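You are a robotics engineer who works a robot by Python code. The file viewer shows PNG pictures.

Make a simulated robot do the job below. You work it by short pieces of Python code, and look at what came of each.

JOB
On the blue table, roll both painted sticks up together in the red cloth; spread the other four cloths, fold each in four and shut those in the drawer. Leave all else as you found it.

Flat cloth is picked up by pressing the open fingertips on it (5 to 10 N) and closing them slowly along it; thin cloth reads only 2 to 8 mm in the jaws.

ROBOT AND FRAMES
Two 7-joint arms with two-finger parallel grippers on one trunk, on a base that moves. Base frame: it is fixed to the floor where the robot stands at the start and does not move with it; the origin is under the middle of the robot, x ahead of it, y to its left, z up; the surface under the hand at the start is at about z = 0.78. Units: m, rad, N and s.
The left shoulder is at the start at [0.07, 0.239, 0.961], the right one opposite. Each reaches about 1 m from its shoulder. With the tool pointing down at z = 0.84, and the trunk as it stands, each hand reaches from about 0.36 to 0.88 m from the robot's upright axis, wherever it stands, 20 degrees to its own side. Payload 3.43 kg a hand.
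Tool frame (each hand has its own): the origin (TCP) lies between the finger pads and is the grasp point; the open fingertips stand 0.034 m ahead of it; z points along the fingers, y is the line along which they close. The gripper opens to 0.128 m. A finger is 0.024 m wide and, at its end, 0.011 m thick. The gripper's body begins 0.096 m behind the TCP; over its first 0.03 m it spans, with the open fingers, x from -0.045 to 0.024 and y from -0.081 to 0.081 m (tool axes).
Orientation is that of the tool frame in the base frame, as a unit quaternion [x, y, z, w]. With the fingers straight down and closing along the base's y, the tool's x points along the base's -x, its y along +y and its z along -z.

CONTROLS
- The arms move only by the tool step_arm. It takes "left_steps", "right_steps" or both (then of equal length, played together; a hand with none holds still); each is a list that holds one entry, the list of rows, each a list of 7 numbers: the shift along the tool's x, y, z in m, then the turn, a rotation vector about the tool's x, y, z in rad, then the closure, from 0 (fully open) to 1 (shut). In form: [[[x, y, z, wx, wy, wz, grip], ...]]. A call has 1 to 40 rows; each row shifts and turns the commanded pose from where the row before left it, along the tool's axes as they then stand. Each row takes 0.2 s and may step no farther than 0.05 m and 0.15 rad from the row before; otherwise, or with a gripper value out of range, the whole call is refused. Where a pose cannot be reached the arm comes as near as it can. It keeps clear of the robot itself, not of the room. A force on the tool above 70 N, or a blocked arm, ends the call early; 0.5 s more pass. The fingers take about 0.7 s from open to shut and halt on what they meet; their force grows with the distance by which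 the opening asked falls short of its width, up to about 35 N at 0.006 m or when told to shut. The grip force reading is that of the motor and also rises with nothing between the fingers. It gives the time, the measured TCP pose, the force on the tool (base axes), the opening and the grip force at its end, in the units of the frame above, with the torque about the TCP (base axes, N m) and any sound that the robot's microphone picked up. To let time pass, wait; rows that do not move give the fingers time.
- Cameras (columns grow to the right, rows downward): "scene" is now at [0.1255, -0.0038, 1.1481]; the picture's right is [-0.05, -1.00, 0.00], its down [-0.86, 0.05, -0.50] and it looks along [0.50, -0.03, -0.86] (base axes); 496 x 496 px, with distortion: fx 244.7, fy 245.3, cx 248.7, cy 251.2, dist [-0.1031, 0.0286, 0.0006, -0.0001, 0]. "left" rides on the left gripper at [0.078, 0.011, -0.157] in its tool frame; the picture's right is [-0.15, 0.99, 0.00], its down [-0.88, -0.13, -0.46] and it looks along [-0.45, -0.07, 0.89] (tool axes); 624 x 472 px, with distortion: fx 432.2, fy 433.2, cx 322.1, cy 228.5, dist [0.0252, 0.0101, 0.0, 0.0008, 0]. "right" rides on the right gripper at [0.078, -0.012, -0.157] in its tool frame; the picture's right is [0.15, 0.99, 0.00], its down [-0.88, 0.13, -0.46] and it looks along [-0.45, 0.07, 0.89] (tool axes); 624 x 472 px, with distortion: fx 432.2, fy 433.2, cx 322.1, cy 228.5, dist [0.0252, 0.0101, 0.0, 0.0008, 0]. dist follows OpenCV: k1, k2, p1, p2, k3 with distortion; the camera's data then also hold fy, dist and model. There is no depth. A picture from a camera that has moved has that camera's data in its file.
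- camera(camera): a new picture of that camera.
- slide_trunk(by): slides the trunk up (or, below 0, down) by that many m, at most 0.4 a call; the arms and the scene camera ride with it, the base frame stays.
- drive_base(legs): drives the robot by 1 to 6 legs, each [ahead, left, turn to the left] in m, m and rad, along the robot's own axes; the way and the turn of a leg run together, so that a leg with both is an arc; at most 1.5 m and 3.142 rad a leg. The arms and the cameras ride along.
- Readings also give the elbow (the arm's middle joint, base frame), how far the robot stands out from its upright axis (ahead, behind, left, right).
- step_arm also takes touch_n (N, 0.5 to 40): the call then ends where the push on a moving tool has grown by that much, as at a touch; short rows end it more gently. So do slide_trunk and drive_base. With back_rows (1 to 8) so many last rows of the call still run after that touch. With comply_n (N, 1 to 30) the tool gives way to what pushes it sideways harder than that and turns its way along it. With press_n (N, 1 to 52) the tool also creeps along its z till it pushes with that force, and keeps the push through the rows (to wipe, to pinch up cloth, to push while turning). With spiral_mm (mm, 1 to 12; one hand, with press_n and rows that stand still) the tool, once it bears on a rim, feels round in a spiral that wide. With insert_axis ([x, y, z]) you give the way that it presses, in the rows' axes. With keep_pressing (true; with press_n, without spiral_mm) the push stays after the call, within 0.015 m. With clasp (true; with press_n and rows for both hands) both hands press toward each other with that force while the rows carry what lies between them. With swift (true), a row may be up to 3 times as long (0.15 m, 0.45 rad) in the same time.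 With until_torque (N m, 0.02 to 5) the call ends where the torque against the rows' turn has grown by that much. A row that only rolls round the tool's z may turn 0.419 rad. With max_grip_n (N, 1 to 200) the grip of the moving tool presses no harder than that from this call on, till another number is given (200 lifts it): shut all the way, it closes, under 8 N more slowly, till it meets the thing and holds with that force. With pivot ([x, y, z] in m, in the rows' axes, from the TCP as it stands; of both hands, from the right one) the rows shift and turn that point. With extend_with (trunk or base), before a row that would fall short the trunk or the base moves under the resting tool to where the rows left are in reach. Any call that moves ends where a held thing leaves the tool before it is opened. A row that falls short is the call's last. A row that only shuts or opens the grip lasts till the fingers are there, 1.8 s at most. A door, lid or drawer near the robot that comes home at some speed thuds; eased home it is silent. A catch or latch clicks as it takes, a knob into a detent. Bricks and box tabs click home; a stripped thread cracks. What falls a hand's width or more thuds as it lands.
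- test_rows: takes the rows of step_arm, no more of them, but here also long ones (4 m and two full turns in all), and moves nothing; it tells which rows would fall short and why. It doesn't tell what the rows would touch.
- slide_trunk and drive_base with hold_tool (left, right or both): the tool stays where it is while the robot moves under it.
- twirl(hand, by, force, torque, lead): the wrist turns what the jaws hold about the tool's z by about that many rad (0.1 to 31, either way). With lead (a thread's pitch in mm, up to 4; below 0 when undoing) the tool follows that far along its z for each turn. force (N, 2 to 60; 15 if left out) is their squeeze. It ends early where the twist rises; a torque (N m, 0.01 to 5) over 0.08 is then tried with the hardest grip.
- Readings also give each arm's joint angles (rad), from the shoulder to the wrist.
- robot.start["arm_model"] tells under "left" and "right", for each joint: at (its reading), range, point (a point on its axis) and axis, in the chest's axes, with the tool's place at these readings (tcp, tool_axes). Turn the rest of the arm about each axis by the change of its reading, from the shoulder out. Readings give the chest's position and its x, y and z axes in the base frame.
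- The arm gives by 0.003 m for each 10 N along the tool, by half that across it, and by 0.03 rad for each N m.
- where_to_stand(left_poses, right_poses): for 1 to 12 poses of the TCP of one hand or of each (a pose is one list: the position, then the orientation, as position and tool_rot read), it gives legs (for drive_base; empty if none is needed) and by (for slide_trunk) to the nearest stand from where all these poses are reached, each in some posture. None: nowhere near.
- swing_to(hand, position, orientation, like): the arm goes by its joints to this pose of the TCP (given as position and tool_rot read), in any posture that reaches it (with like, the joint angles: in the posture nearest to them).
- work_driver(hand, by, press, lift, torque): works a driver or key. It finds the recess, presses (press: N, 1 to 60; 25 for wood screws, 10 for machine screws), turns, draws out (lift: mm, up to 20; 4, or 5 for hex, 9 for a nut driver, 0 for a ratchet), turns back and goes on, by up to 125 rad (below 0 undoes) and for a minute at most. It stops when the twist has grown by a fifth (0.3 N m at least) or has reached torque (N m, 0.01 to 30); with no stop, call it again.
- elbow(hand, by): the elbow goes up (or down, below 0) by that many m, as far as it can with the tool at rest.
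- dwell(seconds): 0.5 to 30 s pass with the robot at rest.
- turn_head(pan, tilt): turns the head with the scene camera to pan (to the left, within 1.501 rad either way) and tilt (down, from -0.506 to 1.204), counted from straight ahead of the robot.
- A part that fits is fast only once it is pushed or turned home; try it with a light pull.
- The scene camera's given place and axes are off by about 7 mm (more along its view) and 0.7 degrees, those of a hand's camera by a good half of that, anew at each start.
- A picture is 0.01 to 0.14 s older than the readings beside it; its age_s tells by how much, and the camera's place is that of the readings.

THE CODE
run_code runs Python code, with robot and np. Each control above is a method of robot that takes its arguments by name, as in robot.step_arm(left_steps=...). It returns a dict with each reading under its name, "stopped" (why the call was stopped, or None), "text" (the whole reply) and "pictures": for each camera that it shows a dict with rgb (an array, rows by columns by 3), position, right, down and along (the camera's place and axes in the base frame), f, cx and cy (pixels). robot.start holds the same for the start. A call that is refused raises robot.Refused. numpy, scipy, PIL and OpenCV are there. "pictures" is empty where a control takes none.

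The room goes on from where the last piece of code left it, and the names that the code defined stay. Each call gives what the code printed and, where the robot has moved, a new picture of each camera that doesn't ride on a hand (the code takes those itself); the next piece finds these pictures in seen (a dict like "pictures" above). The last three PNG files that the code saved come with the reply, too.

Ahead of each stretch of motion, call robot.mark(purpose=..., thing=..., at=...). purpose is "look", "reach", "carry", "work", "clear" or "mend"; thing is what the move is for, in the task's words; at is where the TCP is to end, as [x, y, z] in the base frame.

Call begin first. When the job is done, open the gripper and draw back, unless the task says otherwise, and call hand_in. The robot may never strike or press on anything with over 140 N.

Request:
begin()

```text
The code runs in /workdir/runs/start0.
clock: 0.0
left_position: [0.5388, 0.2511, 0.9012]
left_tool_rot: [0.0, 1.0, 0.0, 0.0]
left_contact_force: [0.0, 0.0, 0.0]
left_moment: [0.0, 0.0, 0.0]
left_opening: 0.1281
left_finger_force: 0.1
left_joint angles: [1.979, 0.831, -1.63, 1.92, 1.911, -1.703, 1.105]
left_elbow: [0.358, 0.534, 1.084]
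right_position: [0.458, -0.2509, 0.9029]
right_tool_rot: [0.0, 1.0, 0.0, 0.0]
right_contact_force: [0.0, 0.0, 0.0]
right_moment: [0.0, 0.0, 0.0]
right_opening: 0.1281
right_finger_force: 0.0
right_joint angles: [1.99, 0.918, -1.546, 2.166, -1.159, 1.717, -1.859]
right_elbow: [0.331, -0.56, 1.079]
trunk travel left (down, up): [-0.441, 0.499]
robot x, y, heading: [-0.0001, -0.0015, 0.0]
stands out: [0.59, 0.3, 0.61, 0.63]
chest position: [0.0036, -0.0001, 0.961]
chest axes: [[1.0, 0.0, -0.0037], [0.0, 1.0, 0.0001], [0.0037, -0.0001, 1.0]]
head pan, tilt: [-0.052, 1.038]
at 0 s; pictures: scene
```

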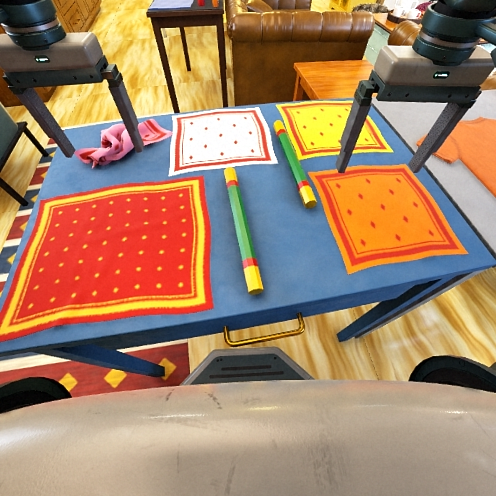

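```python
import cv2, numpy as np
from PIL import Image
print(robot.start.keys())
p=robot.start['pictures']['scene']
print({k:v for k,v in p.items() if k!='rgb'})
Image.fromarray(p['rgb']).resize((1488,1488),Image.LANCZOS).save('s0.png')
L=robot.camera(camera='left'); R=robot.camera(camera='right')
print(L['text'])
pl=L['pictures']['left']; pr=R['pictures']['right']
print({k:v for k,v in pl.items() if k!='rgb'})
Image.fromarray(pl['rgb']).resize((1248,944),Image.LANCZOS).save('l0.png')
Image.fromarray(pr['rgb']).resize((1248,944),Image.LANCZOS).save('r0.png')
print(robot.start['arm_model'])
print([m for m in dir(robot) if not m.startswith('_')])
```

```text
dict_keys(['stopped', 'text', 'clock', 'left_position', 'left_tool_rot', 'left_contact_force', 'left_moment', 'left_opening', 'left_finger_force', 'left_joint angles', 'left_elbow', 'right_position', 'right_tool_rot', 'right_contact_force', 'right_moment', 'right_opening', 'right_finger_force', 'right_joint angles', 'right_elbow', 'trunk travel left (down, up)', 'robot x, y, heading', 'stands out', 'chest position', 'chest axes', 'head pan, tilt', 'pictures', 'arm_model'])
{'position': array([ 0.1255, -0.0038,  1.1481]), 'right': array([-5.240e-02, -9.986e-01,  1.000e-04]), 'down': array([-0.862 ,  0.0452, -0.5049]), 'along': array([ 0.5042, -0.0266, -0.8632]), 'f': 244.7, 'cx': 248.7, 'cy': 251.2, 'fy': 245.3, 'dist': array([-1.031e-01,  2.860e-02,  6.000e-04, -1.000e-04,  0.000e+00]), 'model': 'radial', 'age_s': 0.115}
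taken
{'position': array([0.4618, 0.2625, 1.0585]), 'right': array([0.1457, 0.9893, 0.    ]), 'down': array([ 0.8814, -0.1298,  0.4542]), 'along': array([ 0.4494, -0.0661, -0.8909]), 'f': 432.2, 'cx': 322.1, 'cy': 228.5, 'fy': 433.2, 'dist': array([0.0252, 0.0101, 0.    , 0.0008, 0.    ]), 'model': 'radial', 'age_s': 0.11}
{'left': {'at': [1.97938, 0.8313, -1.62944, 1.92056, 1.91079, -1.70274, 1.10444], 'range': [[-1.15192, 2.96706], [-0.40143, 2.56563], [-2.56563, 2.56563], [0.03491, 2.51327], [-2.86234, 2.86234], [-2.00713, 2.00713], [-3.00197, 3.00197]], 'point': [[0.0665, 0.1634, 0.0006], [0.0665, 0.2395, 0.0006], [0.1458, 0.3345, 0.0353], [0.3538, 0.534, 0.1241], [0.4285, 0.4538, 0.1496], [0.5304, 0.2512, 0.1805], [0.5308, 0.2512, 0.1255]], 'axis': [[0.0, -1.0, 0.0001], [-0.4006, 0.0001, 0.9162], [-0.6175, -0.7388, -0.27], [0.3603, 0.0394, -0.932], [-0.4452, 0.8853, -0.1347], [-0.893, -0.4501, -0.0065], [-0.0072, -0.0001, 1.0]], 'slides': [False, False, False, False, False, False, False], 'tcp': [0.5321, 0.2512, -0.0555], 'tool_axes': [[-1.0, -0.0005, -0.0072], [-0.0005, 1.0, 0.0001], [0.0072, 0.0001, -1.0]]}, 'right': {'at': [1.98985, 0.91752, -1.54706, 2.16613, -1.15977, 1.71688, -1.85895], 'range': [[-1.15192, 2.96706], [-0.40143, 2.56563], [-2.56563, 2.56563], [0.03491, 2.51327], [-2.86234, 2.86234], [-2.00713, 2.00713], [-3.00197, 3.00197]], 'point': [[0.0665, -0.1632, 0.0006], [0.0665, -0.2394, 0.0006], [0.1377, -0.3414, 0.0327], [0.3272, -0.5597, 0.1188], [0.3855, -0.4679, 0.1478], [0.4497, -0.2508, 0.1816], [0.4501, -0.2508, 0.1266]], 'axis': [[0.0, -1.0, 0.0001], [0.4103, -0.0001, -0.912], [0.5543, -0.794, 0.2494], [-0.4273, -0.0143, 0.904], [0.2804, 0.9485, 0.1476], [-0.9587, 0.2845, -0.0066], [0.0069, 0.0001, -1.0]], 'slides': [False, False, False, False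, False, False, False], 'tcp': [0.4513, -0.2508, -0.0544], 'tool_axes': [[-1.0, 0.0003, -0.0069], [0.0003, 1.0, 0.0001], [0.0069, 0.0001, -1.0]]}}
['Refused', 'start']
at 0 s; pictures: s0.png, l0.png, r0.png
```

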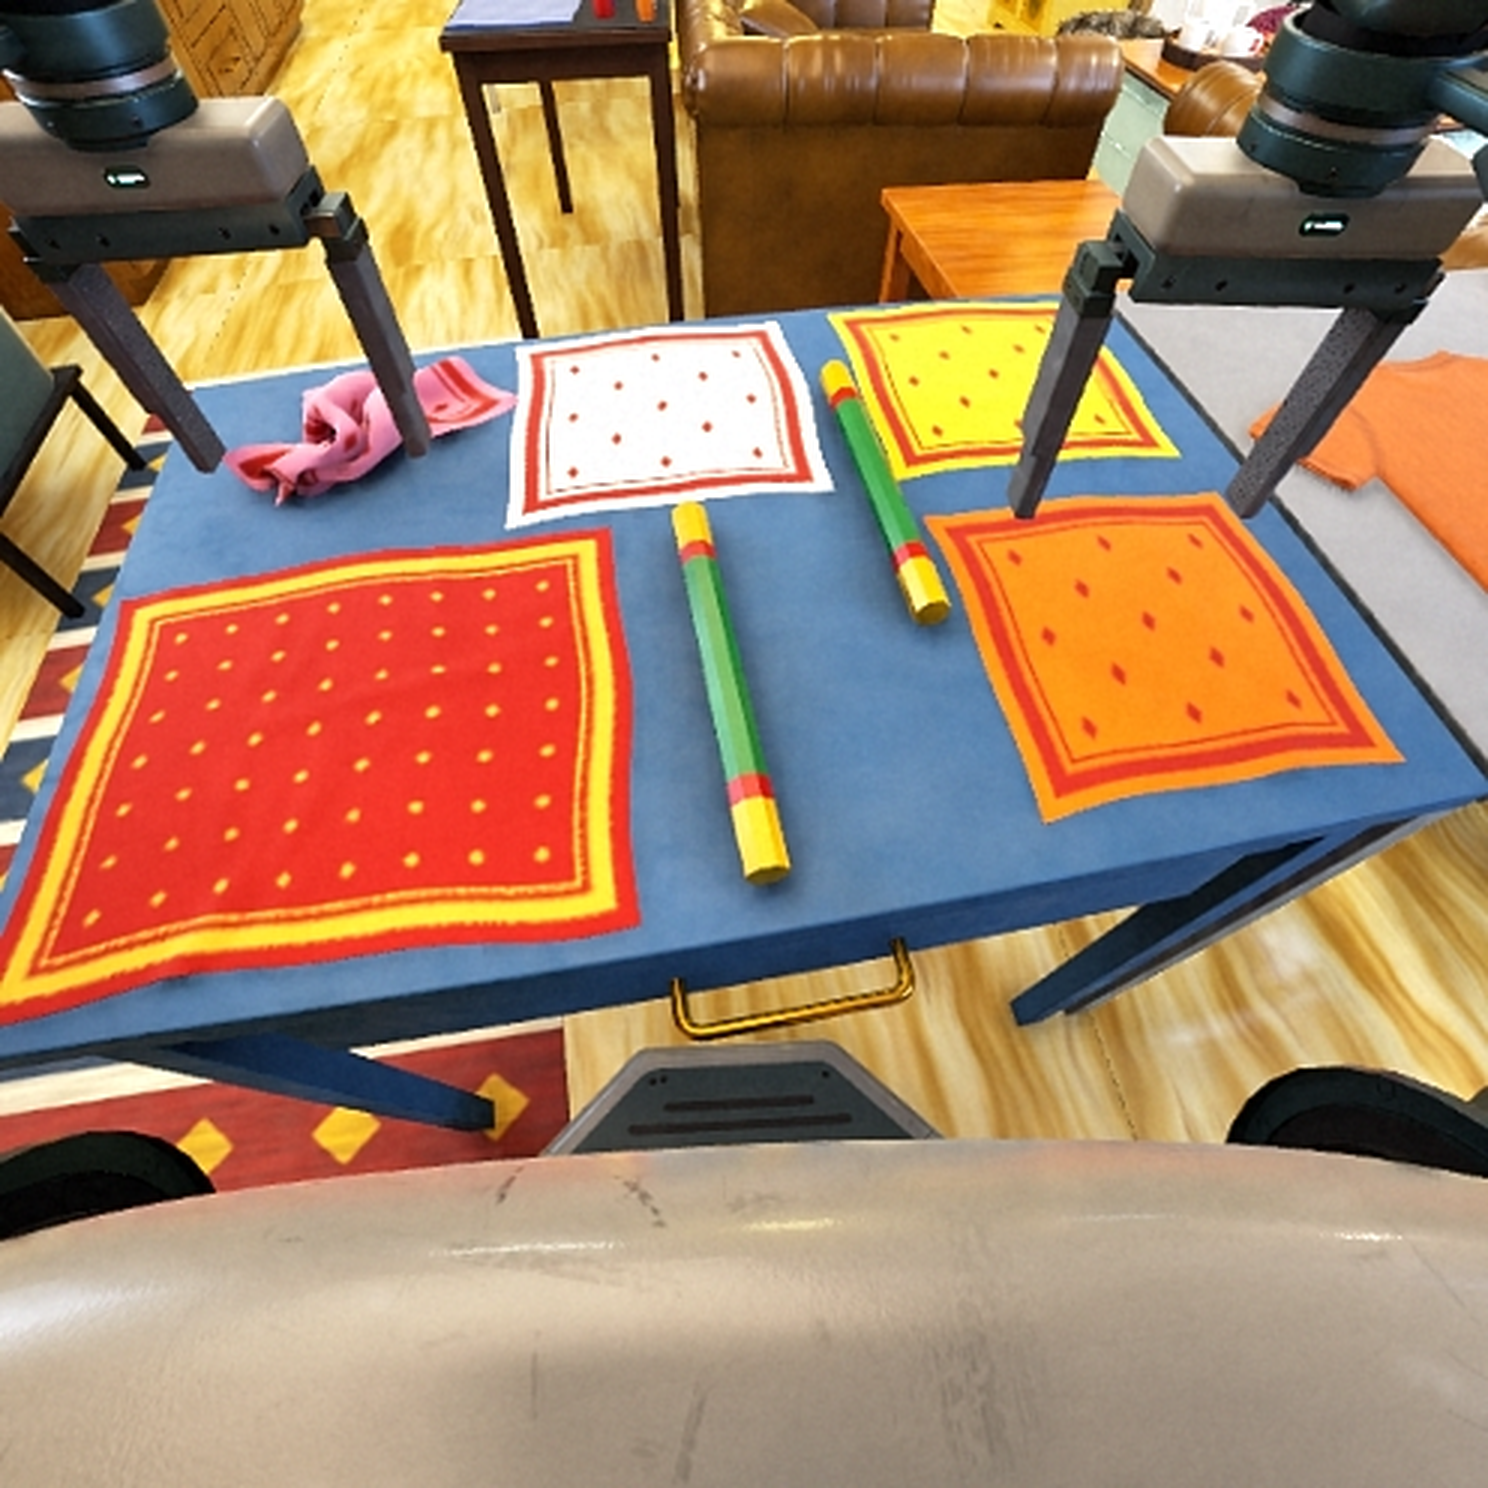

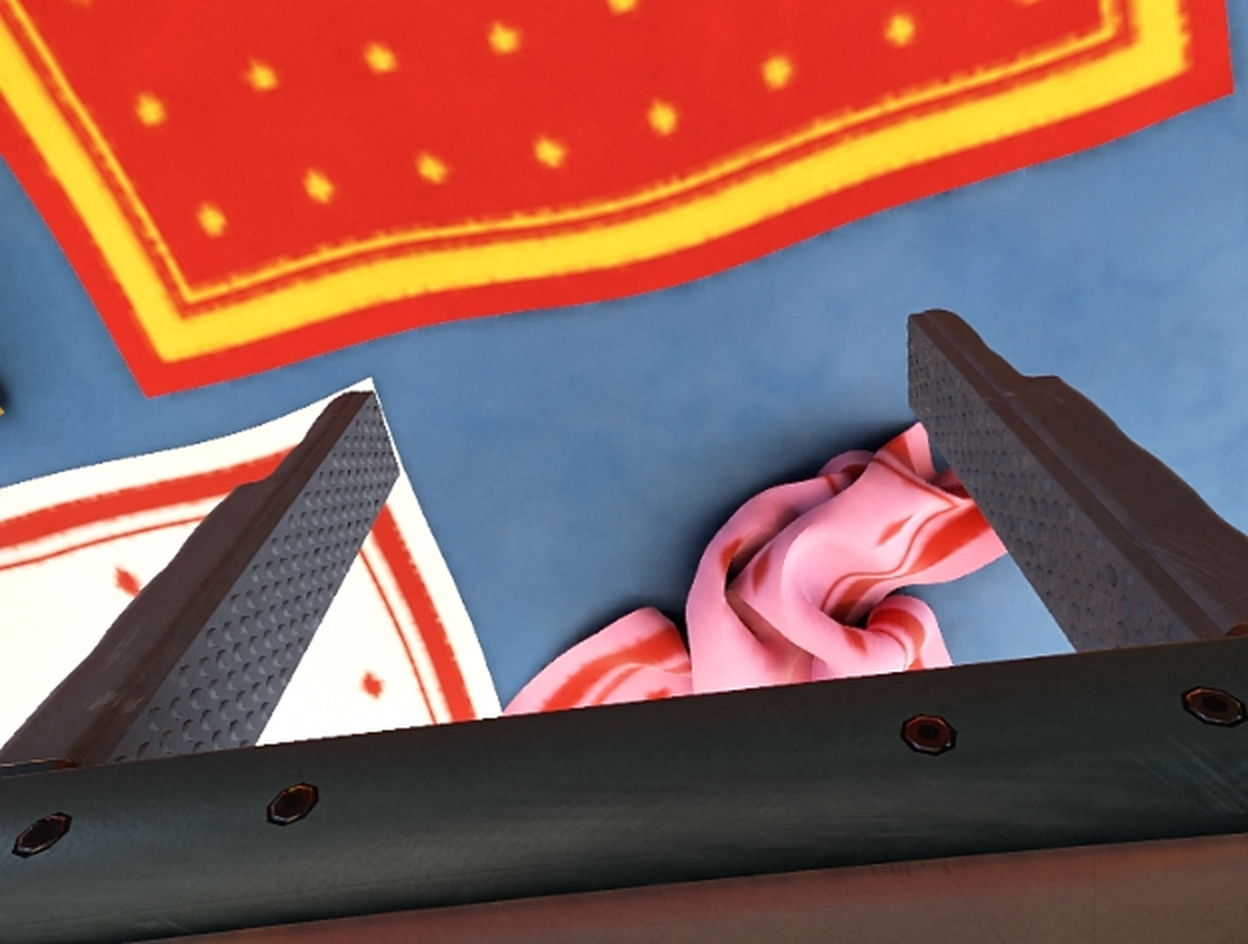

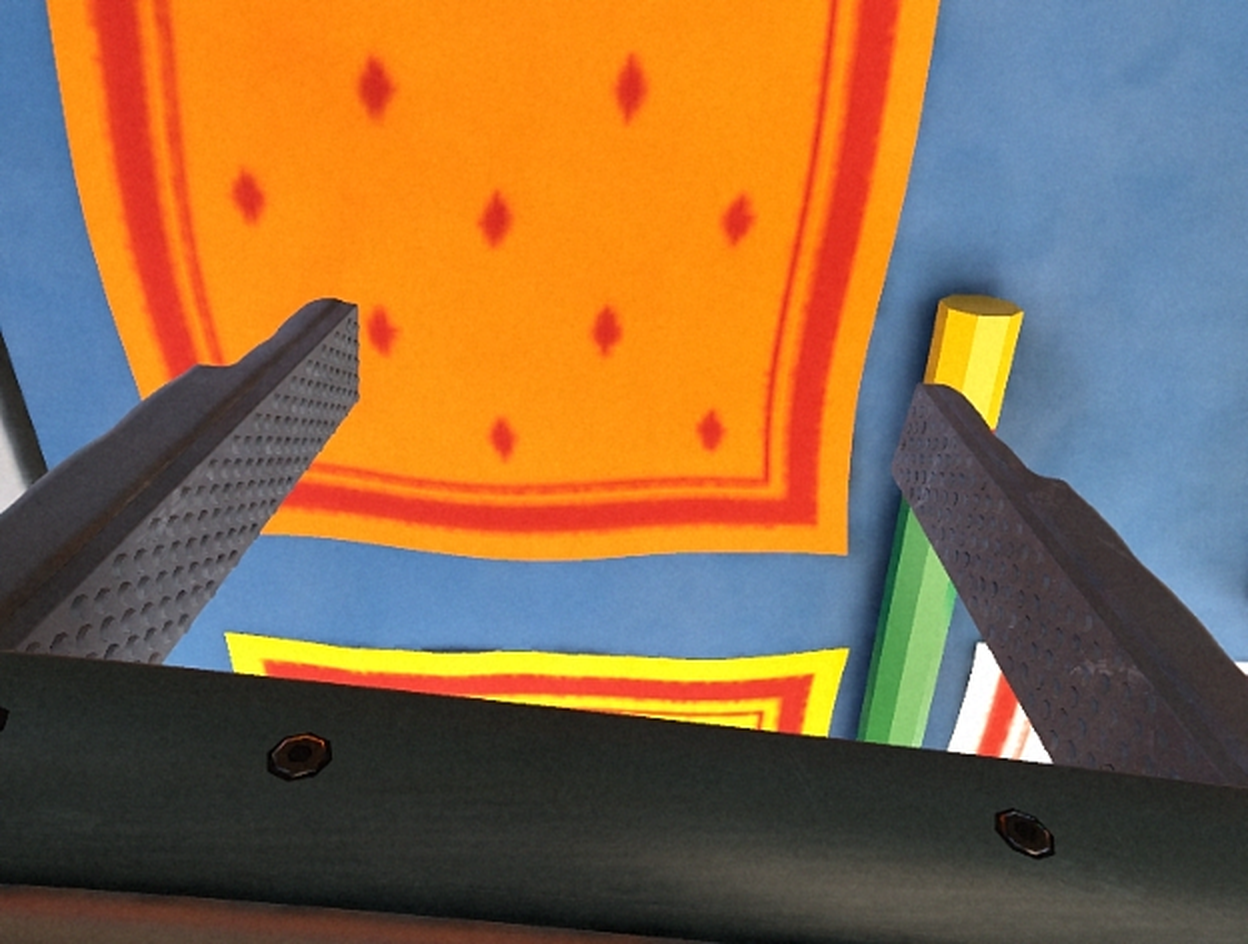

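```python
from scipy.spatial.transform import Rotation as Rot, Slerp
def Kmat(p): return np.array([[p['f'],0,p['cx']],[0,p.get('fy',p['f']),p['cy']],[0,0,1.]])
def Rc(p): return np.array([p['right'],p['down'],p['along']])
def proj(p,X):
    X=np.atleast_2d(np.asarray(X,float))
    c=(X-p['position'])@Rc(p).T
    z=np.maximum(c[:,2],1e-6)
    x=c[:,0]/z;y=c[:,1]/z
    k1,k2,p1,p2,k3=p['dist']
    r2=x*x+y*y
    d=1+k1*r2+k2*r2*r2+k3*r2**3
    xd=x*d+2*p1*x*y+p2*(r2+2*x*x); yd=y*d+p1*(r2+2*y*y)+2*p2*x*y
    uv=np.stack([p['f']*xd+p['cx'],p['fy']*yd+p['cy']],1)
    uv[(c[:,2]<0.01)|(r2>4)]=-1000
    return uv
def ray(p,uv):
    uv=np.asarray(uv,float).reshape(-1,1,2)
    n=cv2.undistortPointsIter(uv,Kmat(p),np.array(p['dist']),None,None,(cv2.TERM_CRITERIA_COUNT|cv2.TERM_CRITERIA_EPS,100,1e-9)).reshape(-1,2)
    d=np.c_[n,np.ones(len(n))]@Rc(p)
    return d/np.linalg.norm(d,axis=1,keepdims=True)
def onz(p,uv,z=0.78):
    d=ray(p,uv); t=(z-p['position'][2])/d[:,2]
    return p['position']+d*t[:,None]
def tri(ps,uvs):
    A=np.zeros((3,3));b=np.zeros(3);ds=[]
    for p,uv in zip(ps,uvs):
        d=ray(p,uv)[0];M=np.eye(3)-np.outer(d,d);A+=M;b+=M@p['position'];ds.append((M,p['position']))
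    X=np.linalg.solve(A,b)
    return X,[round(float(np.linalg.norm(M@(X-o))),4) for M,o in ds]
def ortho(p,x0,x1,y0,y1,z=0.78,res=0.001,grid=0.05,name=None):
    H=int(round((x1-x0)/res));W=int(round((y1-y0)/res))
    xs=x1-(np.arange(H)+.5)*res; ys=y1-(np.arange(W)+.5)*res
    X,Y=np.meshgrid(xs,ys,indexing='ij')
    uv=proj(p,np.c_[X.ravel(),Y.ravel(),np.full(X.size,z)]).astype(np.float32).reshape(H,W,2)
    im=cv2.remap(np.ascontiguousarray(p['rgb']),uv[...,0],uv[...,1],cv2.INTER_CUBIC)
    if grid:
        ov=im.copy()
        for gx in np.arange(np.ceil(x0/grid-1e-6)*grid,x1,grid):
            r=int(round((x1-gx)/res)); cv2.line(ov,(0,r),(W,r),(0,0,0),1)
        for gy in np.arange(np.ceil(y0/grid-1e-6)*grid,y1,grid):
            c=int(round((y1-gy)/res)); cv2.line(ov,(c,0),(c,H),(0,0,0),1)
        im=cv2.addWeighted(ov,0.35,im,0.65,0)
        for gx in np.arange(np.ceil(x0/grid-1e-6)*grid,x1,grid):
            r=int(round((x1-gx)/res))
            cv2.putText(im,'%.2f'%gx,(2,r-2),0,0.45,(0,0,0),3);cv2.putText(im,'%.2f'%gx,(2,r-2),0,0.45,(255,255,255),1)
        for gy in np.arange(np.ceil(y0/grid-1e-6)*grid,y1,grid):
            c=int(round((y1-gy)/res))
            cv2.putText(im,'%.2f'%gy,(c+2,12),0,0.42,(0,0,0),3);cv2.putText(im,'%.2f'%gy,(c+2,12),0,0.42,(255,255,255),1)
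    if name: Image.fromarray(im).save(name)
    return im
def big(p,name,k=2,crop=None):
    im=Image.fromarray(p['rgb'])
    if crop: im=im.crop(crop)
    im.resize((im.width*k,im.height*k),Image.LANCZOS).save(name)
S0=p
ortho(S0,0.1,0.9,-0.65,0.65,name='o0.png')
ortho(pl,0.35,0.85,0.0,0.55,name='ol.png')
ortho(pr,0.25,0.75,-0.55,0.0,name='or.png')
u=lambda a,k:(np.array(a)+.5)/k-.5
print(tri([S0,pl],[u((610,527),3),u((146,397),2)]))
print(tri([S0,pl],[u((121,601),3),u((1233,93),2)]))
print(tri([S0,pl],[u((506,528),3),u((371,377),2)]))
print(tri([S0,pr],[u((924,516),3),u((848,555),2)]))
print(tri([S0,pr],[u((1181,456),3),u((225,632),2)]))
print(tri([S0,pr],[u((1149,620),3),u((496,217),2)]))
```

```text
(array([0.55246659, 0.07322839, 0.77074048]), [0.0056, 0.0056])
(array([0.51044721, 0.44416425, 0.76180632]), [0.0037, 0.0037])
(array([0.55782978, 0.15249753, 0.76895412]), [0.0048, 0.0048])
(array([ 0.55076159, -0.1574489 ,  0.77200363]), [0.0048, 0.0048])
(array([ 0.64282631, -0.41058664,  0.75287581]), [0.0036, 0.0036])
(array([ 0.4454477 , -0.30317063,  0.76452228]), [0.0015, 0.0015])
at 0 s; pictures: o0.png, ol.png, or.png
```

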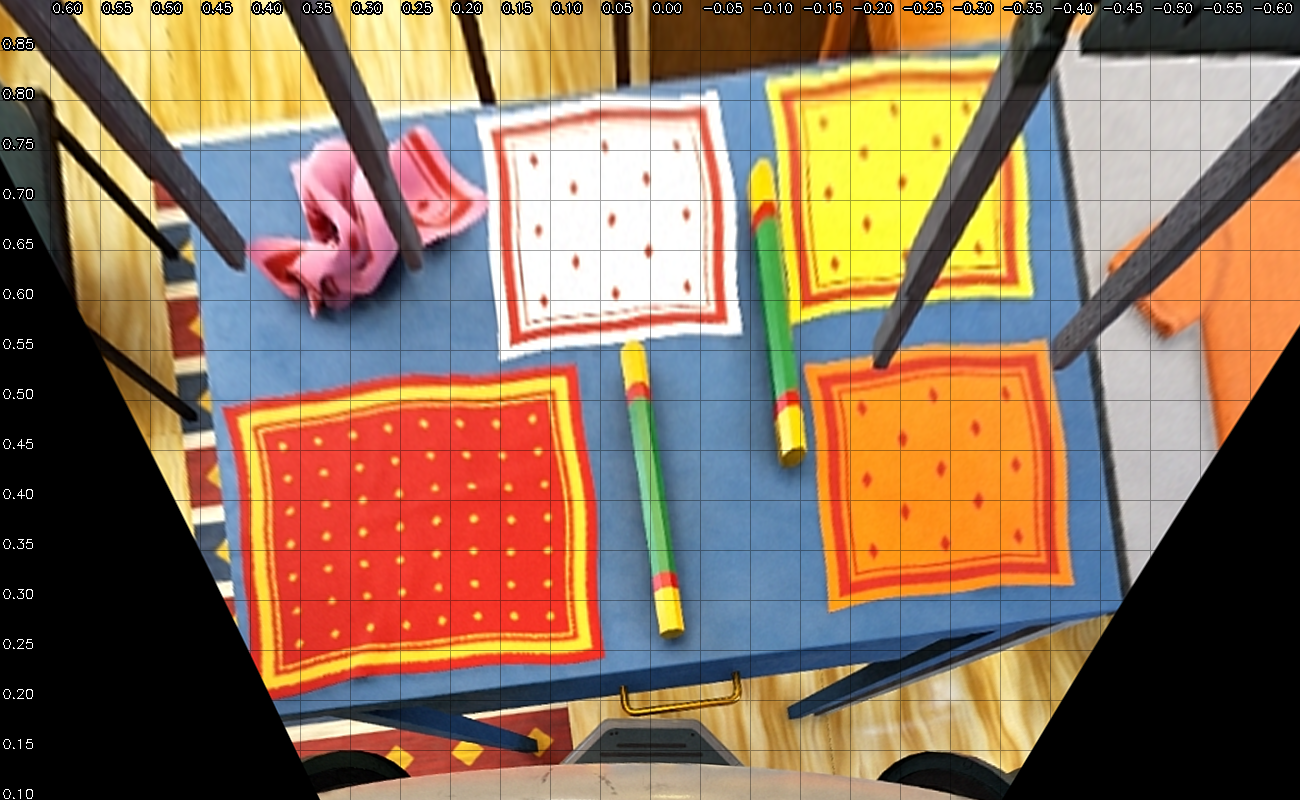

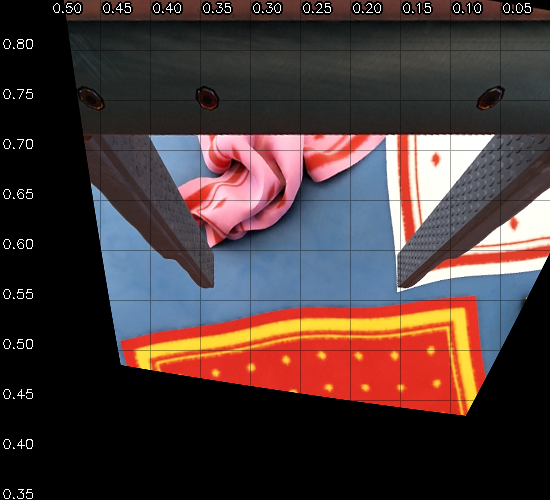

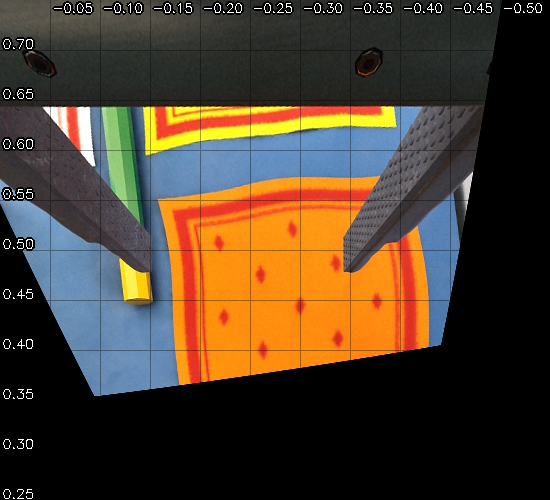

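```python
st=robot.start
def pose(r,h): return np.array(r[h+'_position']),Rot.from_quat(r[h+'_tool_rot'])
def tipcorners(r,h):
    P,Rr=pose(r,h);o=r[h+'_opening']/2
    return [P+Rr.apply([sx*0.012,sy*(o+t),0.034]) for sy in(1,-1) for sx in(1,-1) for t in(0,0.011)]
tiles=[]
for h in('left','right'):
    C=np.array(tipcorners(st,h));uv=proj(S0,C)
    for g in(uv[:4],uv[4:]):
        c=np.round(g.mean(0)).astype(int);k=14;w=16
        t=cv2.resize(S0['rgb'][c[1]-w:c[1]+w,c[0]-w:c[0]+w],None,fx=k,fy=k,interpolation=cv2.INTER_CUBIC)
        for q in g: cv2.circle(t,tuple(np.round((q-(c-w)+.5)*k-.5).astype(int).tolist()),3,(0,255,0),-1)
        print(h,c-w,g.round(1).tolist());tiles.append(t)
Image.fromarray(np.vstack([np.hstack(tiles[:2]),np.hstack(tiles[2:])])).save('a.png')
tiles=[]
for h,pp in(('left',pl),('right',pr)):
    C=np.array(tipcorners(st,h));uv=proj(pp,C)
    for g in(uv[:4],uv[4:]):
        c=np.round(g.mean(0)).astype(int);k=6;w=40
        t=cv2.resize(pp['rgb'][c[1]-w:c[1]+w,c[0]-w:c[0]+w],None,fx=k,fy=k,interpolation=cv2.INTER_CUBIC)
        for q in g: cv2.circle(t,tuple(np.round((q-(c-w)+.5)*k-.5).astype(int).tolist()),3,(0,255,0),-1)
        print(h,c-w,g.round(1).tolist());tiles.append(t)
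Image.fromarray(np.vstack([np.hstack(tiles[:2]),np.hstack(tiles[2:])])).save('b.png')
for q in[(80,612),(140,468),(490,1125),(1018,1022),(1068,1012)]: print(q,onz(S0,u(q,3),0.0))
```

```text
left [ 54 132] [[70.5, 151.5], [65.0, 152.0], [74.7, 143.7], [69.4, 144.1]]
left [124 126] [[135.6, 146.5], [141.3, 146.1], [138.1, 138.7], [143.7, 138.4]]
right [325 147] [[345.6, 167.2], [339.4, 167.3], [341.9, 158.0], [335.9, 158.1]]
right [398 147] [[414.1, 167.0], [419.7, 167.0], [408.7, 158.1], [414.2, 158.1]]
left [430 130] [[458.3, 147.7], [483.2, 144.1], [458.4, 196.4], [482.0, 193.3]]
left [140 170] [[184.2, 186.5], [161.6, 189.6], [198.2, 231.2], [176.7, 234.1]]
right [422 173] [[458.4, 189.3], [481.0, 192.4], [444.4, 233.8], [465.9, 236.7]]
right [132 133] [[184.4, 150.6], [159.6, 147.1], [184.3, 199.1], [160.9, 195.9]]
(80, 612) [[1.24267779 1.42873796 0.        ]]
(140, 468) [[1.73797656 1.48839303 0.        ]]
(490, 1125) [[0.20011377 0.36287095 0.        ]]
(1018, 1022) [[ 0.30318154 -0.42776643  0.        ]]
(1068, 1012) [[ 0.31181701 -0.50988003  0.        ]]
at 0 s; pictures: a.png, b.png
```

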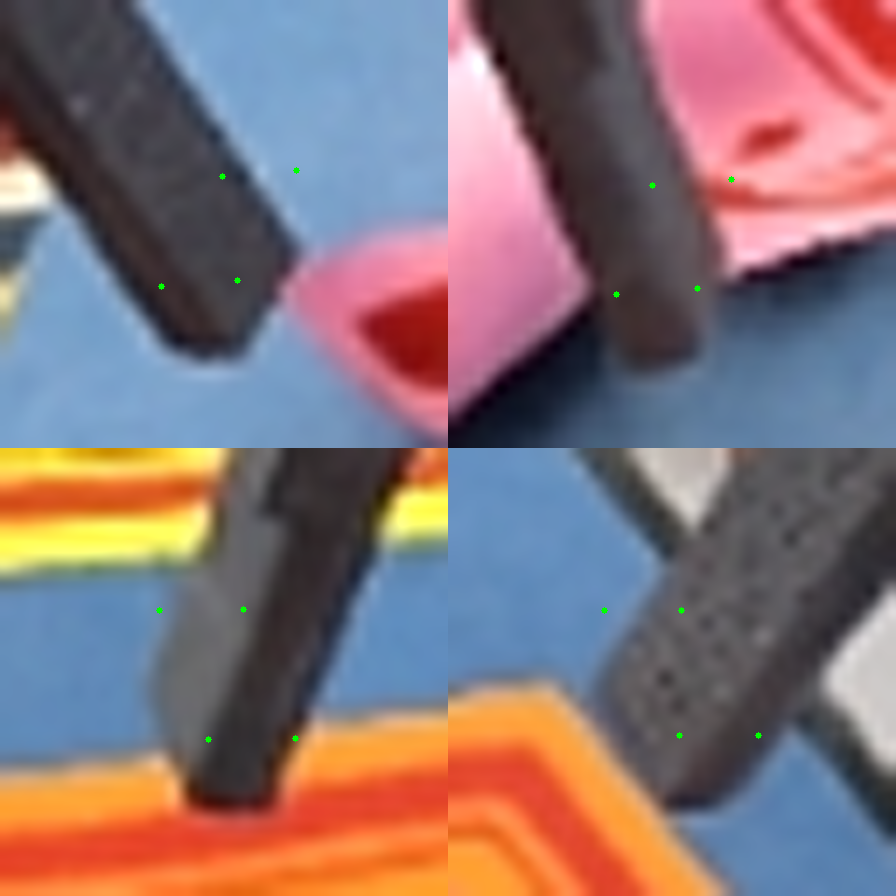

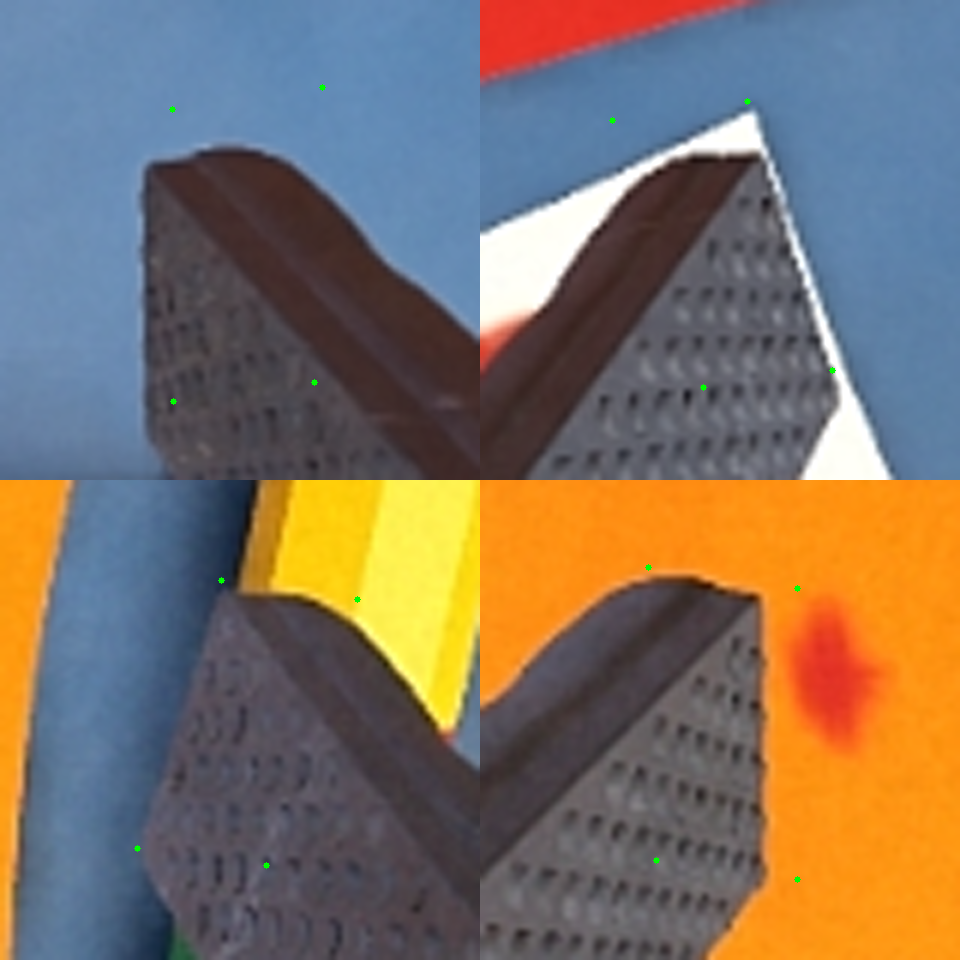

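```python
from scipy.optimize import least_squares
def refine(p,uv,w):
    uv=np.array(uv,float)
    for _ in range(3):
        c=np.round(uv).astype(int);t=p['rgb'][c[1]-w:c[1]+w+1,c[0]-w:c[0]+w+1].astype(float)
        b=np.median(np.r_[t[0],t[-1],t[:,0],t[:,-1]],0);d=np.linalg.norm(t-b,axis=2);d=np.clip(d-0.35*d.max(),0,None)
        yy,xx=np.mgrid[-w:w+1,-w:w+1];uv=c+np.array([(d*xx).sum(),(d*yy).sum()])/d.sum()
    return uv
def corr(p,e):
    q=dict(p);R0=Rc(p).T
    R1=R0@Rot.from_rotvec(e[3:6]).as_matrix()
    q['position']=p['position']+R0@e[:3];q['right'],q['down'],q['along']=R1.T
    return q
RAW={'S0':S0,'L0':pl,'R0':pr};CAM={'S0':'scene','L0':'left','R0':'right'}
TRK=[]
for a,b in zip([(211,218),(318,186),(431,167),(550,151),(663,118),(778,71),(900,29),(149,108),(261,75),(380,57),(504,38)],
               [(542,586),(490,594),(437,597),(386,600),(334,608),(284,619),(232,629),(546,622),(493,629),(439,632),(386,636)]):
    TRK.append([('L0',refine(pl,u(a,2),11)),('S0',refine(S0,u(b,3),4))])
for a,b in [((710,430),(1014,556)),((502,438),(1104,542)),((607,329),(1082,589)),((737,218),(1048,636)),((496,217),(1149,620)),((247,195),(1246,613)),((631,87),(1119,673)),((375,88),(1217,657))]:
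    TRK.append([('R0',refine(pr,u(a,2),19)),('S0',refine(S0,u(b,3),5))])
for c,a,b in[('L0',(146,397),(610,527)),('L0',(1233,93),(121,601)),('L0',(371,377),(506,528)),('R0',(848,555),(924,516)),('R0',(225,632),(1181,456)),('R0',(849,649),(896,481))]:
    TRK.append([(c,u(a,2)),('S0',u(b,3))])
def fp(h,sx,sy,r=st):
    P,Rr=pose(r,h);return P+Rr.apply([sx*0.0115,sy*r[h+'_opening']/2,0.034])
KN=[('L0',fp('left',1,1),(454.1,156.75),1.5),('L0',fp('left',-1,1),(454.25,202.9),1.5),('L0',fp('left',1,-1),(186.6,195.1),1.5),('L0',fp('left',-1,-1),(199.6,237.1),1.5),
('R0',fp('right',1,1),(458.6,191.25),1.5),('R0',fp('right',-1,1),(444.9,233.4),1.5),('R0',fp('right',1,-1),(178.4,152.1),1.5),('R0',fp('right',-1,-1),(179.6,199.25),1.5),
('S0',fp('left',1,1),(70.8,157.0),.8),('S0',fp('left',-1,1),(75.2,150.0),.8),('S0',fp('left',1,-1),(135.9,152.1),.8),('S0',fp('right',1,1),(344.2,172.4),.8),('S0',fp('right',1,-1),(413.0,172.0),.8),('S0',fp('right',-1,-1),(408.2,163.8),.8)]
ERR={c:np.zeros(6) for c in('scene','left','right')}
def BA(zprior=(0.78,0.01)):
    global ERR,ZC
    X0=np.array([onz(RAW[t[0][0]],t[0][1],0.78)[0][:2] for t in TRK])
    def f(v):
        E={'scene':v[:6],'left':v[6:12],'right':v[12:18]};z=v[18];X=v[19:].reshape(-1,2)
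        C={k:corr(RAW[k],E[CAM[k]]) for k in RAW};r=[]
        r+=list(v[:6]/[.004,.004,.007,.008,.008,.008]);r+=list(v[6:12]/[.0025,.0025,.004,.005,.005,.005]);r+=list(v[12:18]/[.0025,.0025,.004,.005,.005,.005]);r.append((z-zprior[0])/zprior[1])
        for t,x in zip(TRK,X):
            for k,uv in t: r+=list((proj(C[k],[x[0],x[1],z])[0]-uv)/(0.5 if CAM[k]=='scene' else 1.0))
        for k,x,uv,s in KN: r+=list((proj(C[k],x)[0]-uv)/s)
        return np.array(r)
    s=least_squares(f,np.r_[np.zeros(18),0.78,X0.ravel()],loss='soft_l1',x_scale=0.005)
    v=s.x;ERR={'scene':v[:6],'left':v[6:12],'right':v[12:18]};ZC=v[18]
    print({k:e.round(4).tolist() for k,e in ERR.items()},'z',ZC,'rms',np.sqrt(np.mean(s.fun**2)),'max',np.abs(s.fun).max())
BA()
S=corr(S0,ERR['scene'])
ortho(S,0.1,0.9,-0.65,0.65,z=ZC,name='o0.png')
for n,q in dict(redNR=(640,925),redFR=(610,527),redFL=(121,601),wNL=(506,528),wNR=(834,489),wFR=(778,321),wFL=(516,345),yNL=(896,481),yNR=(1181,456),yFL=(829,313),oFL=(924,516),oFR=(1220,492),oNR=(1405,761),oNL=(1045,823),tNR=(1487,790),tN1=(0,1060),tN2=(700,962),tFL=(188,388)).items(): print(n,onz(S,u(q,3),ZC)[0].round(3))
for q in[(768,876),(688,508),(933,615),(833,366)]: print(q,onz(S,u(q,3),ZC+0.012)[0].round(3))
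big(S0,'a.png',8,(200,100,340,350))
```

```text
{'scene': [0.0011, -0.0063, -0.0012, 0.0067, 0.0001, -0.0004], 'left': [0.0004, -0.0028, -0.005, 0.0009, 0.0006, 0.001], 'right': [0.001, -0.0005, 0.0038, 0.001, 0.0005, 0.0012]} z 0.7796628118140219 rms 0.38631501059603274 max 1.5773861960972853
redNR [0.251 0.044 0.78 ]
redFR [0.551 0.074 0.78 ]
redFL [0.506 0.434 0.78 ]
wNL [0.555 0.152 0.78 ]
wNR [ 0.584 -0.096  0.78 ]
wFR [ 0.833 -0.072  0.78 ]
wFL [0.809 0.177 0.78 ]
yNL [ 0.592 -0.145  0.78 ]
yNR [ 0.621 -0.393  0.78 ]
yFL [ 0.846 -0.123  0.78 ]
oFL [ 0.551 -0.16   0.78 ]
oFR [ 0.576 -0.409  0.78 ]
oNR [ 0.325 -0.432  0.78 ]
oNL [ 0.297 -0.184  0.78 ]
tNR [ 0.302 -0.477  0.78 ]
tN1 [0.191 0.373 0.78 ]
tN2 [0.23  0.014 0.78 ]
tFL [0.777 0.485 0.78 ]
(768, 876) [ 0.27  -0.024  0.792]
(688, 508) [0.554 0.015 0.792]
(933, 615) [ 0.443 -0.143  0.792]
(833, 366) [ 0.733 -0.112  0.792]
at 0 s; pictures: o0.png, a.png
```

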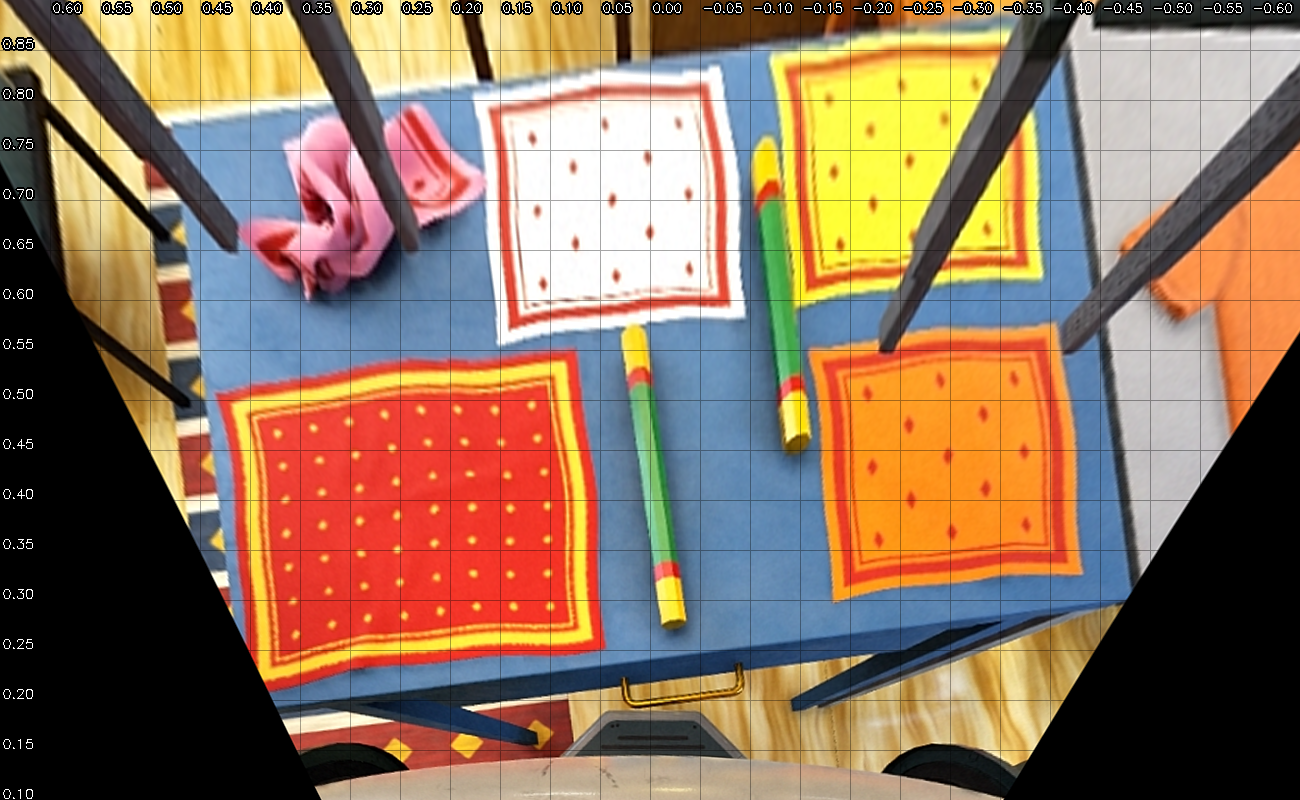

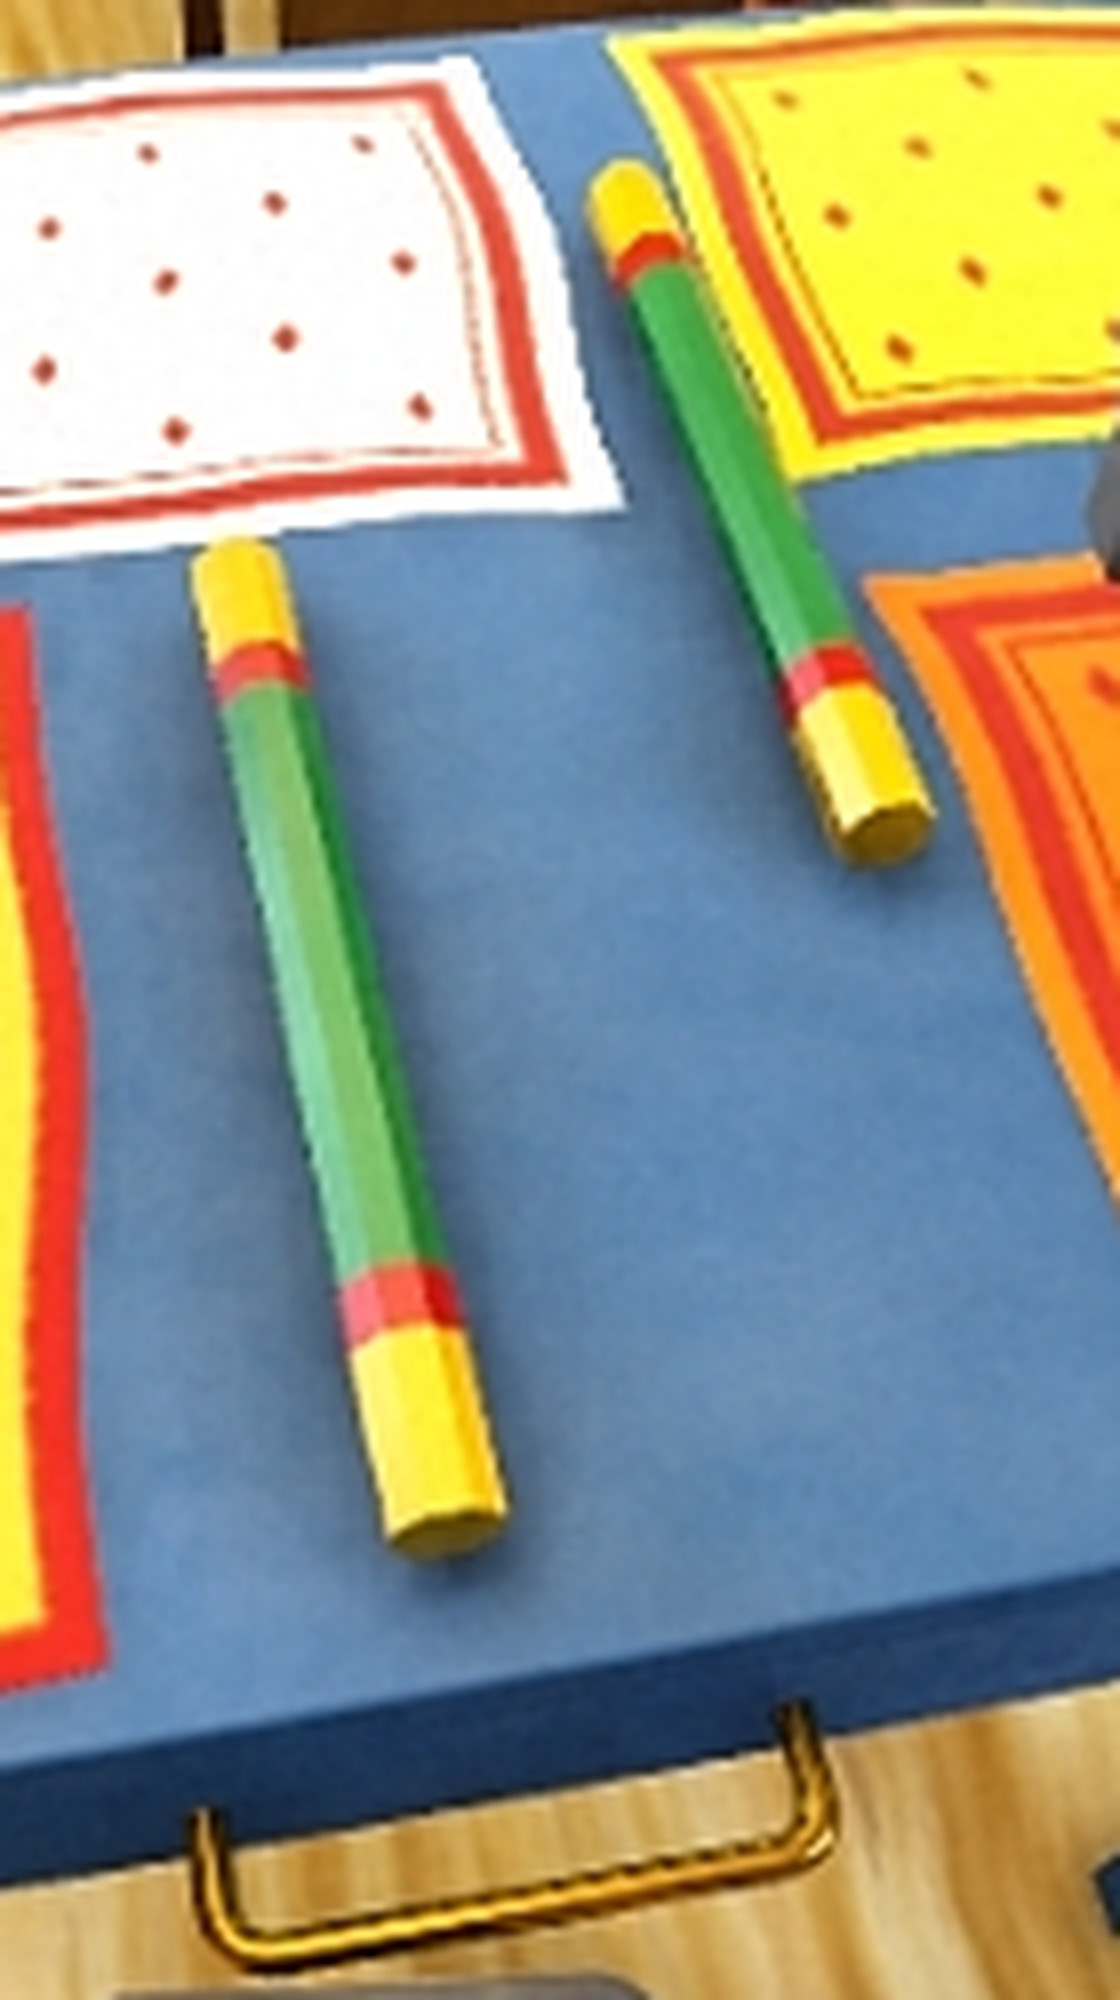

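```python
TH=np.radians(6.7);O=np.array([0.245,-0.031,0.]);RT=Rot.from_euler('z',TH);ZT=0.78
def tw(p): return O+RT.apply(np.asarray(p,float))
def wt(p): return RT.inv().apply(np.asarray(p,float)-O)
DOWN=Rot.from_quat([0,1,0,0])
def ori(yaw=0,lean=0,ldir=0):
    """table-frame orientation: yaw about z (deg); lean: hand body leans toward table direction ldir (deg)"""
    a=np.radians(ldir);ax=np.array([-np.sin(a),np.cos(a),0])
    return Rot.from_rotvec(ax*np.radians(lean))*Rot.from_euler('z',yaw,degrees=True)*DOWN
TIP=0.034
def tip(p,R): return np.asarray(p,float)-R.apply([0,0,TIP])
def G(w): return float(np.clip(1-w/0.128,0,1))
ST=dict(robot.start);GR={'left':0.,'right':0.}
def upd(r):
    ST.update({k:v for k,v in r.items() if k not in('pictures',)});return r
def cur(h):
    return wt(ST[h+'_position']),RT.inv()*Rot.from_quat(ST[h+'_tool_rot'])
def curtip(h):
    p,R=cur(h);return p+R.apply([0,0,TIP])
def torows(p0,R0,P,Rs,Gs):
    rows=[]
    for p,R,g in zip(P,Rs,Gs):
        rows.append([*map(float,R0.inv().apply(p-p0)),*map(float,(R0.inv()*R).as_rotvec()),float(np.clip(g,0,1))]);p0,R0=p,R
    return rows
def plan(W,step=0.04,astep=0.13,smooth=True,start=None):
    """W: {hand:[(tip position,R,grip),...]} in table frame; positions are of the fingertips' middle"""
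    hs=list(W);n=len(W[hs[0]]);steps=step if hasattr(step,'__len__') else [step]*n
    K={}
    for h in hs:
        p,R=(start or {}).get(h) or cur(h);k=[(p+R.apply([0,0,TIP]),R,GR[h])]
        for w in W[h]: k.append((k[-1][0] if w[0] is None else np.asarray(w[0],float),k[-1][1] if w[1] is None else w[1],k[-1][2] if w[2] is None else w[2]))
        K[h]=k
    dur=[max(max(np.linalg.norm(K[h][i+1][0]-K[h][i][0])/steps[i],np.linalg.norm(tip(*K[h][i+1][:2])-tip(*K[h][i][:2]))/0.046,(K[h][i][1].inv()*K[h][i+1][1]).magnitude()/astep,0.05) for h in hs) for i in range(n)]
    T=np.r_[0,np.cumsum(dur)];N=int(np.ceil(T[-1]-1e-6));ts=np.linspace(0,T[-1],N+1);out={}
    for h in hs:
        k=K[h];P=np.stack([np.interp(ts,T,[q[0][j] for q in k]) for j in range(3)],1);g=np.interp(ts,T,[q[2] for q in k])
        Q=Slerp(T,Rot.concatenate([q[1] for q in k]))(np.clip(ts,0,T[-1])).as_quat()
        for i in range(1,len(Q)):
            if Q[i]@Q[i-1]<0:Q[i]*=-1
        A=np.c_[P,Q,g]
        if smooth:
            A=np.vstack([A[:1],A[:1],A,A[-1:],A[-1:]]);A=(A[:-2]+2*A[1:-1]+A[2:])/4
        A=A[1:];Rs=[Rot.from_quat(a[3:7]) for a in A]
        out[h]=torows(tip(k[0][0],k[0][1]),k[0][1],[tip(a[:3],R) for a,R in zip(A,Rs)],Rs,A[:,7])
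    return out
def rep(r=None):
    if r is not None and r.get('stopped'): print('STOPPED:',r['stopped'])
    for h in('left','right'):
        p,R=cur(h);print(h[0],'tip',curtip(h).round(4),'z',R.apply([0,0,1]).round(2),'y',R.apply([0,1,0]).round(2),'F',RT.inv().apply(ST[h+'_contact_force']).round(1),'open',ST[h+'_opening'],'gf',ST[h+'_finger_force'])
def run(rows,quiet=False,**kw):
    n=len(next(iter(rows.values())));r=None
    for i in range(0,n,40):
        r=upd(robot.step_arm(**{h+'_steps':[rows[h][i:i+40]] for h in rows},**kw))
        for h in rows: GR[h]=rows[h][i:i+40][-1][6]
        ex=[l for l in r['text'].split('\n') if not l.startswith(('left_','right_','clock','trunk travel','robot x','stands out','chest','head pan'))]
        if not quiet: print('  t=%.1f'%r['clock'],' | '.join(ex))
        if r['stopped']: break
    return r
def test(rows):
    n=len(next(iter(rows.values())))
    if n>40: print('long',n);rows={h:v[:40] for h,v in rows.items()}
    return robot.test_rows(**{h+'_steps':[rows[h]] for h in rows})['text']
def go(W,step=0.04,astep=0.13,smooth=True,**kw):
    r=run(plan(W,step,astep,smooth),**kw);return r
def mark(purpose,thing,p): robot.mark(purpose=purpose,thing=thing,at=[round(float(x),3) for x in tw(np.asarray(p,float)+[0,0,TIP])])
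def cam(c):
    p=robot.camera(camera=c)['pictures'][c];q=corr(p,ERR[c]);q['raw']=p
    q['position']=wt(q['position'])
    for k in('right','down','along'): q[k]=RT.inv().apply(q[k])
    return q
def emu(h,poses,stand,dz):
    p0=np.array(ST[h+'_position']);R0=Rot.from_quat(ST[h+'_tool_rot'])
    P=[tip(p,R)-[stand[0],stand[1],dz] for p,R in poses]
    return robot.test_rows(**{h+'_steps':[torows(p0,R0,P,[R for p,R in poses],[0.5]*len(P))]})['text']
print(wt([0.4125,-0.0045,0]),wt([0.588,-0.1275,0]),wt([0.251,0.044,0]),wt([0.551,0.074,0]),wt([0.506,0.434,0]),wt([0,0,0]))
stand=(-0.40,0.18)
print(emu('right',[([.33,-.137,.785],ori(0)),([.17,0,.785],ori(0)),([.125,.26,.785],ori(90)),([.04,.1,.78],ori(90)),([.18,.1,.79],ori(90,45,0)),([.3,.1,.78],ori(90)),([.04,.1,.79],ori(90,45,180))],stand,0.2))
print(emu('left',[([.04,.42,.78],ori(-90)),([.18,.42,.79],ori(-90,45,0)),([.3,.42,.78],ori(-90)),([.04,.42,.79],ori(-90,45,180))],stand,0.2))
```

```text
[0.16944786 0.00677667 0.        ] [ 0.32939881 -0.13585903  0.        ] [0.01470933 0.07378777 0.        ] [0.31616065 0.06858167 0.        ] [0.31346943 0.43137329 0.        ] [-0.23971002  0.05937262  0.        ]
right hand would fall short: row 3, 4, 5, 6, 7 (row 3: joint 7 at its end (1 is at the shoulder); short by 0.02 m and 0.122 rad; the last pose is in reach with the trunk moved by 0.05 m; with extend_with the robot looks for a place from which the rows are in reach)
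left hand would fall short: row 4 (row 4: joint 4 at its end (1 is at the shoulder); short by 0.062 m and 0.175 rad; the last pose is in reach with the trunk moved by 0.1 m; with extend_with the robot looks for a place from which the rows are in reach)
at 0 s; pictures: scene
```

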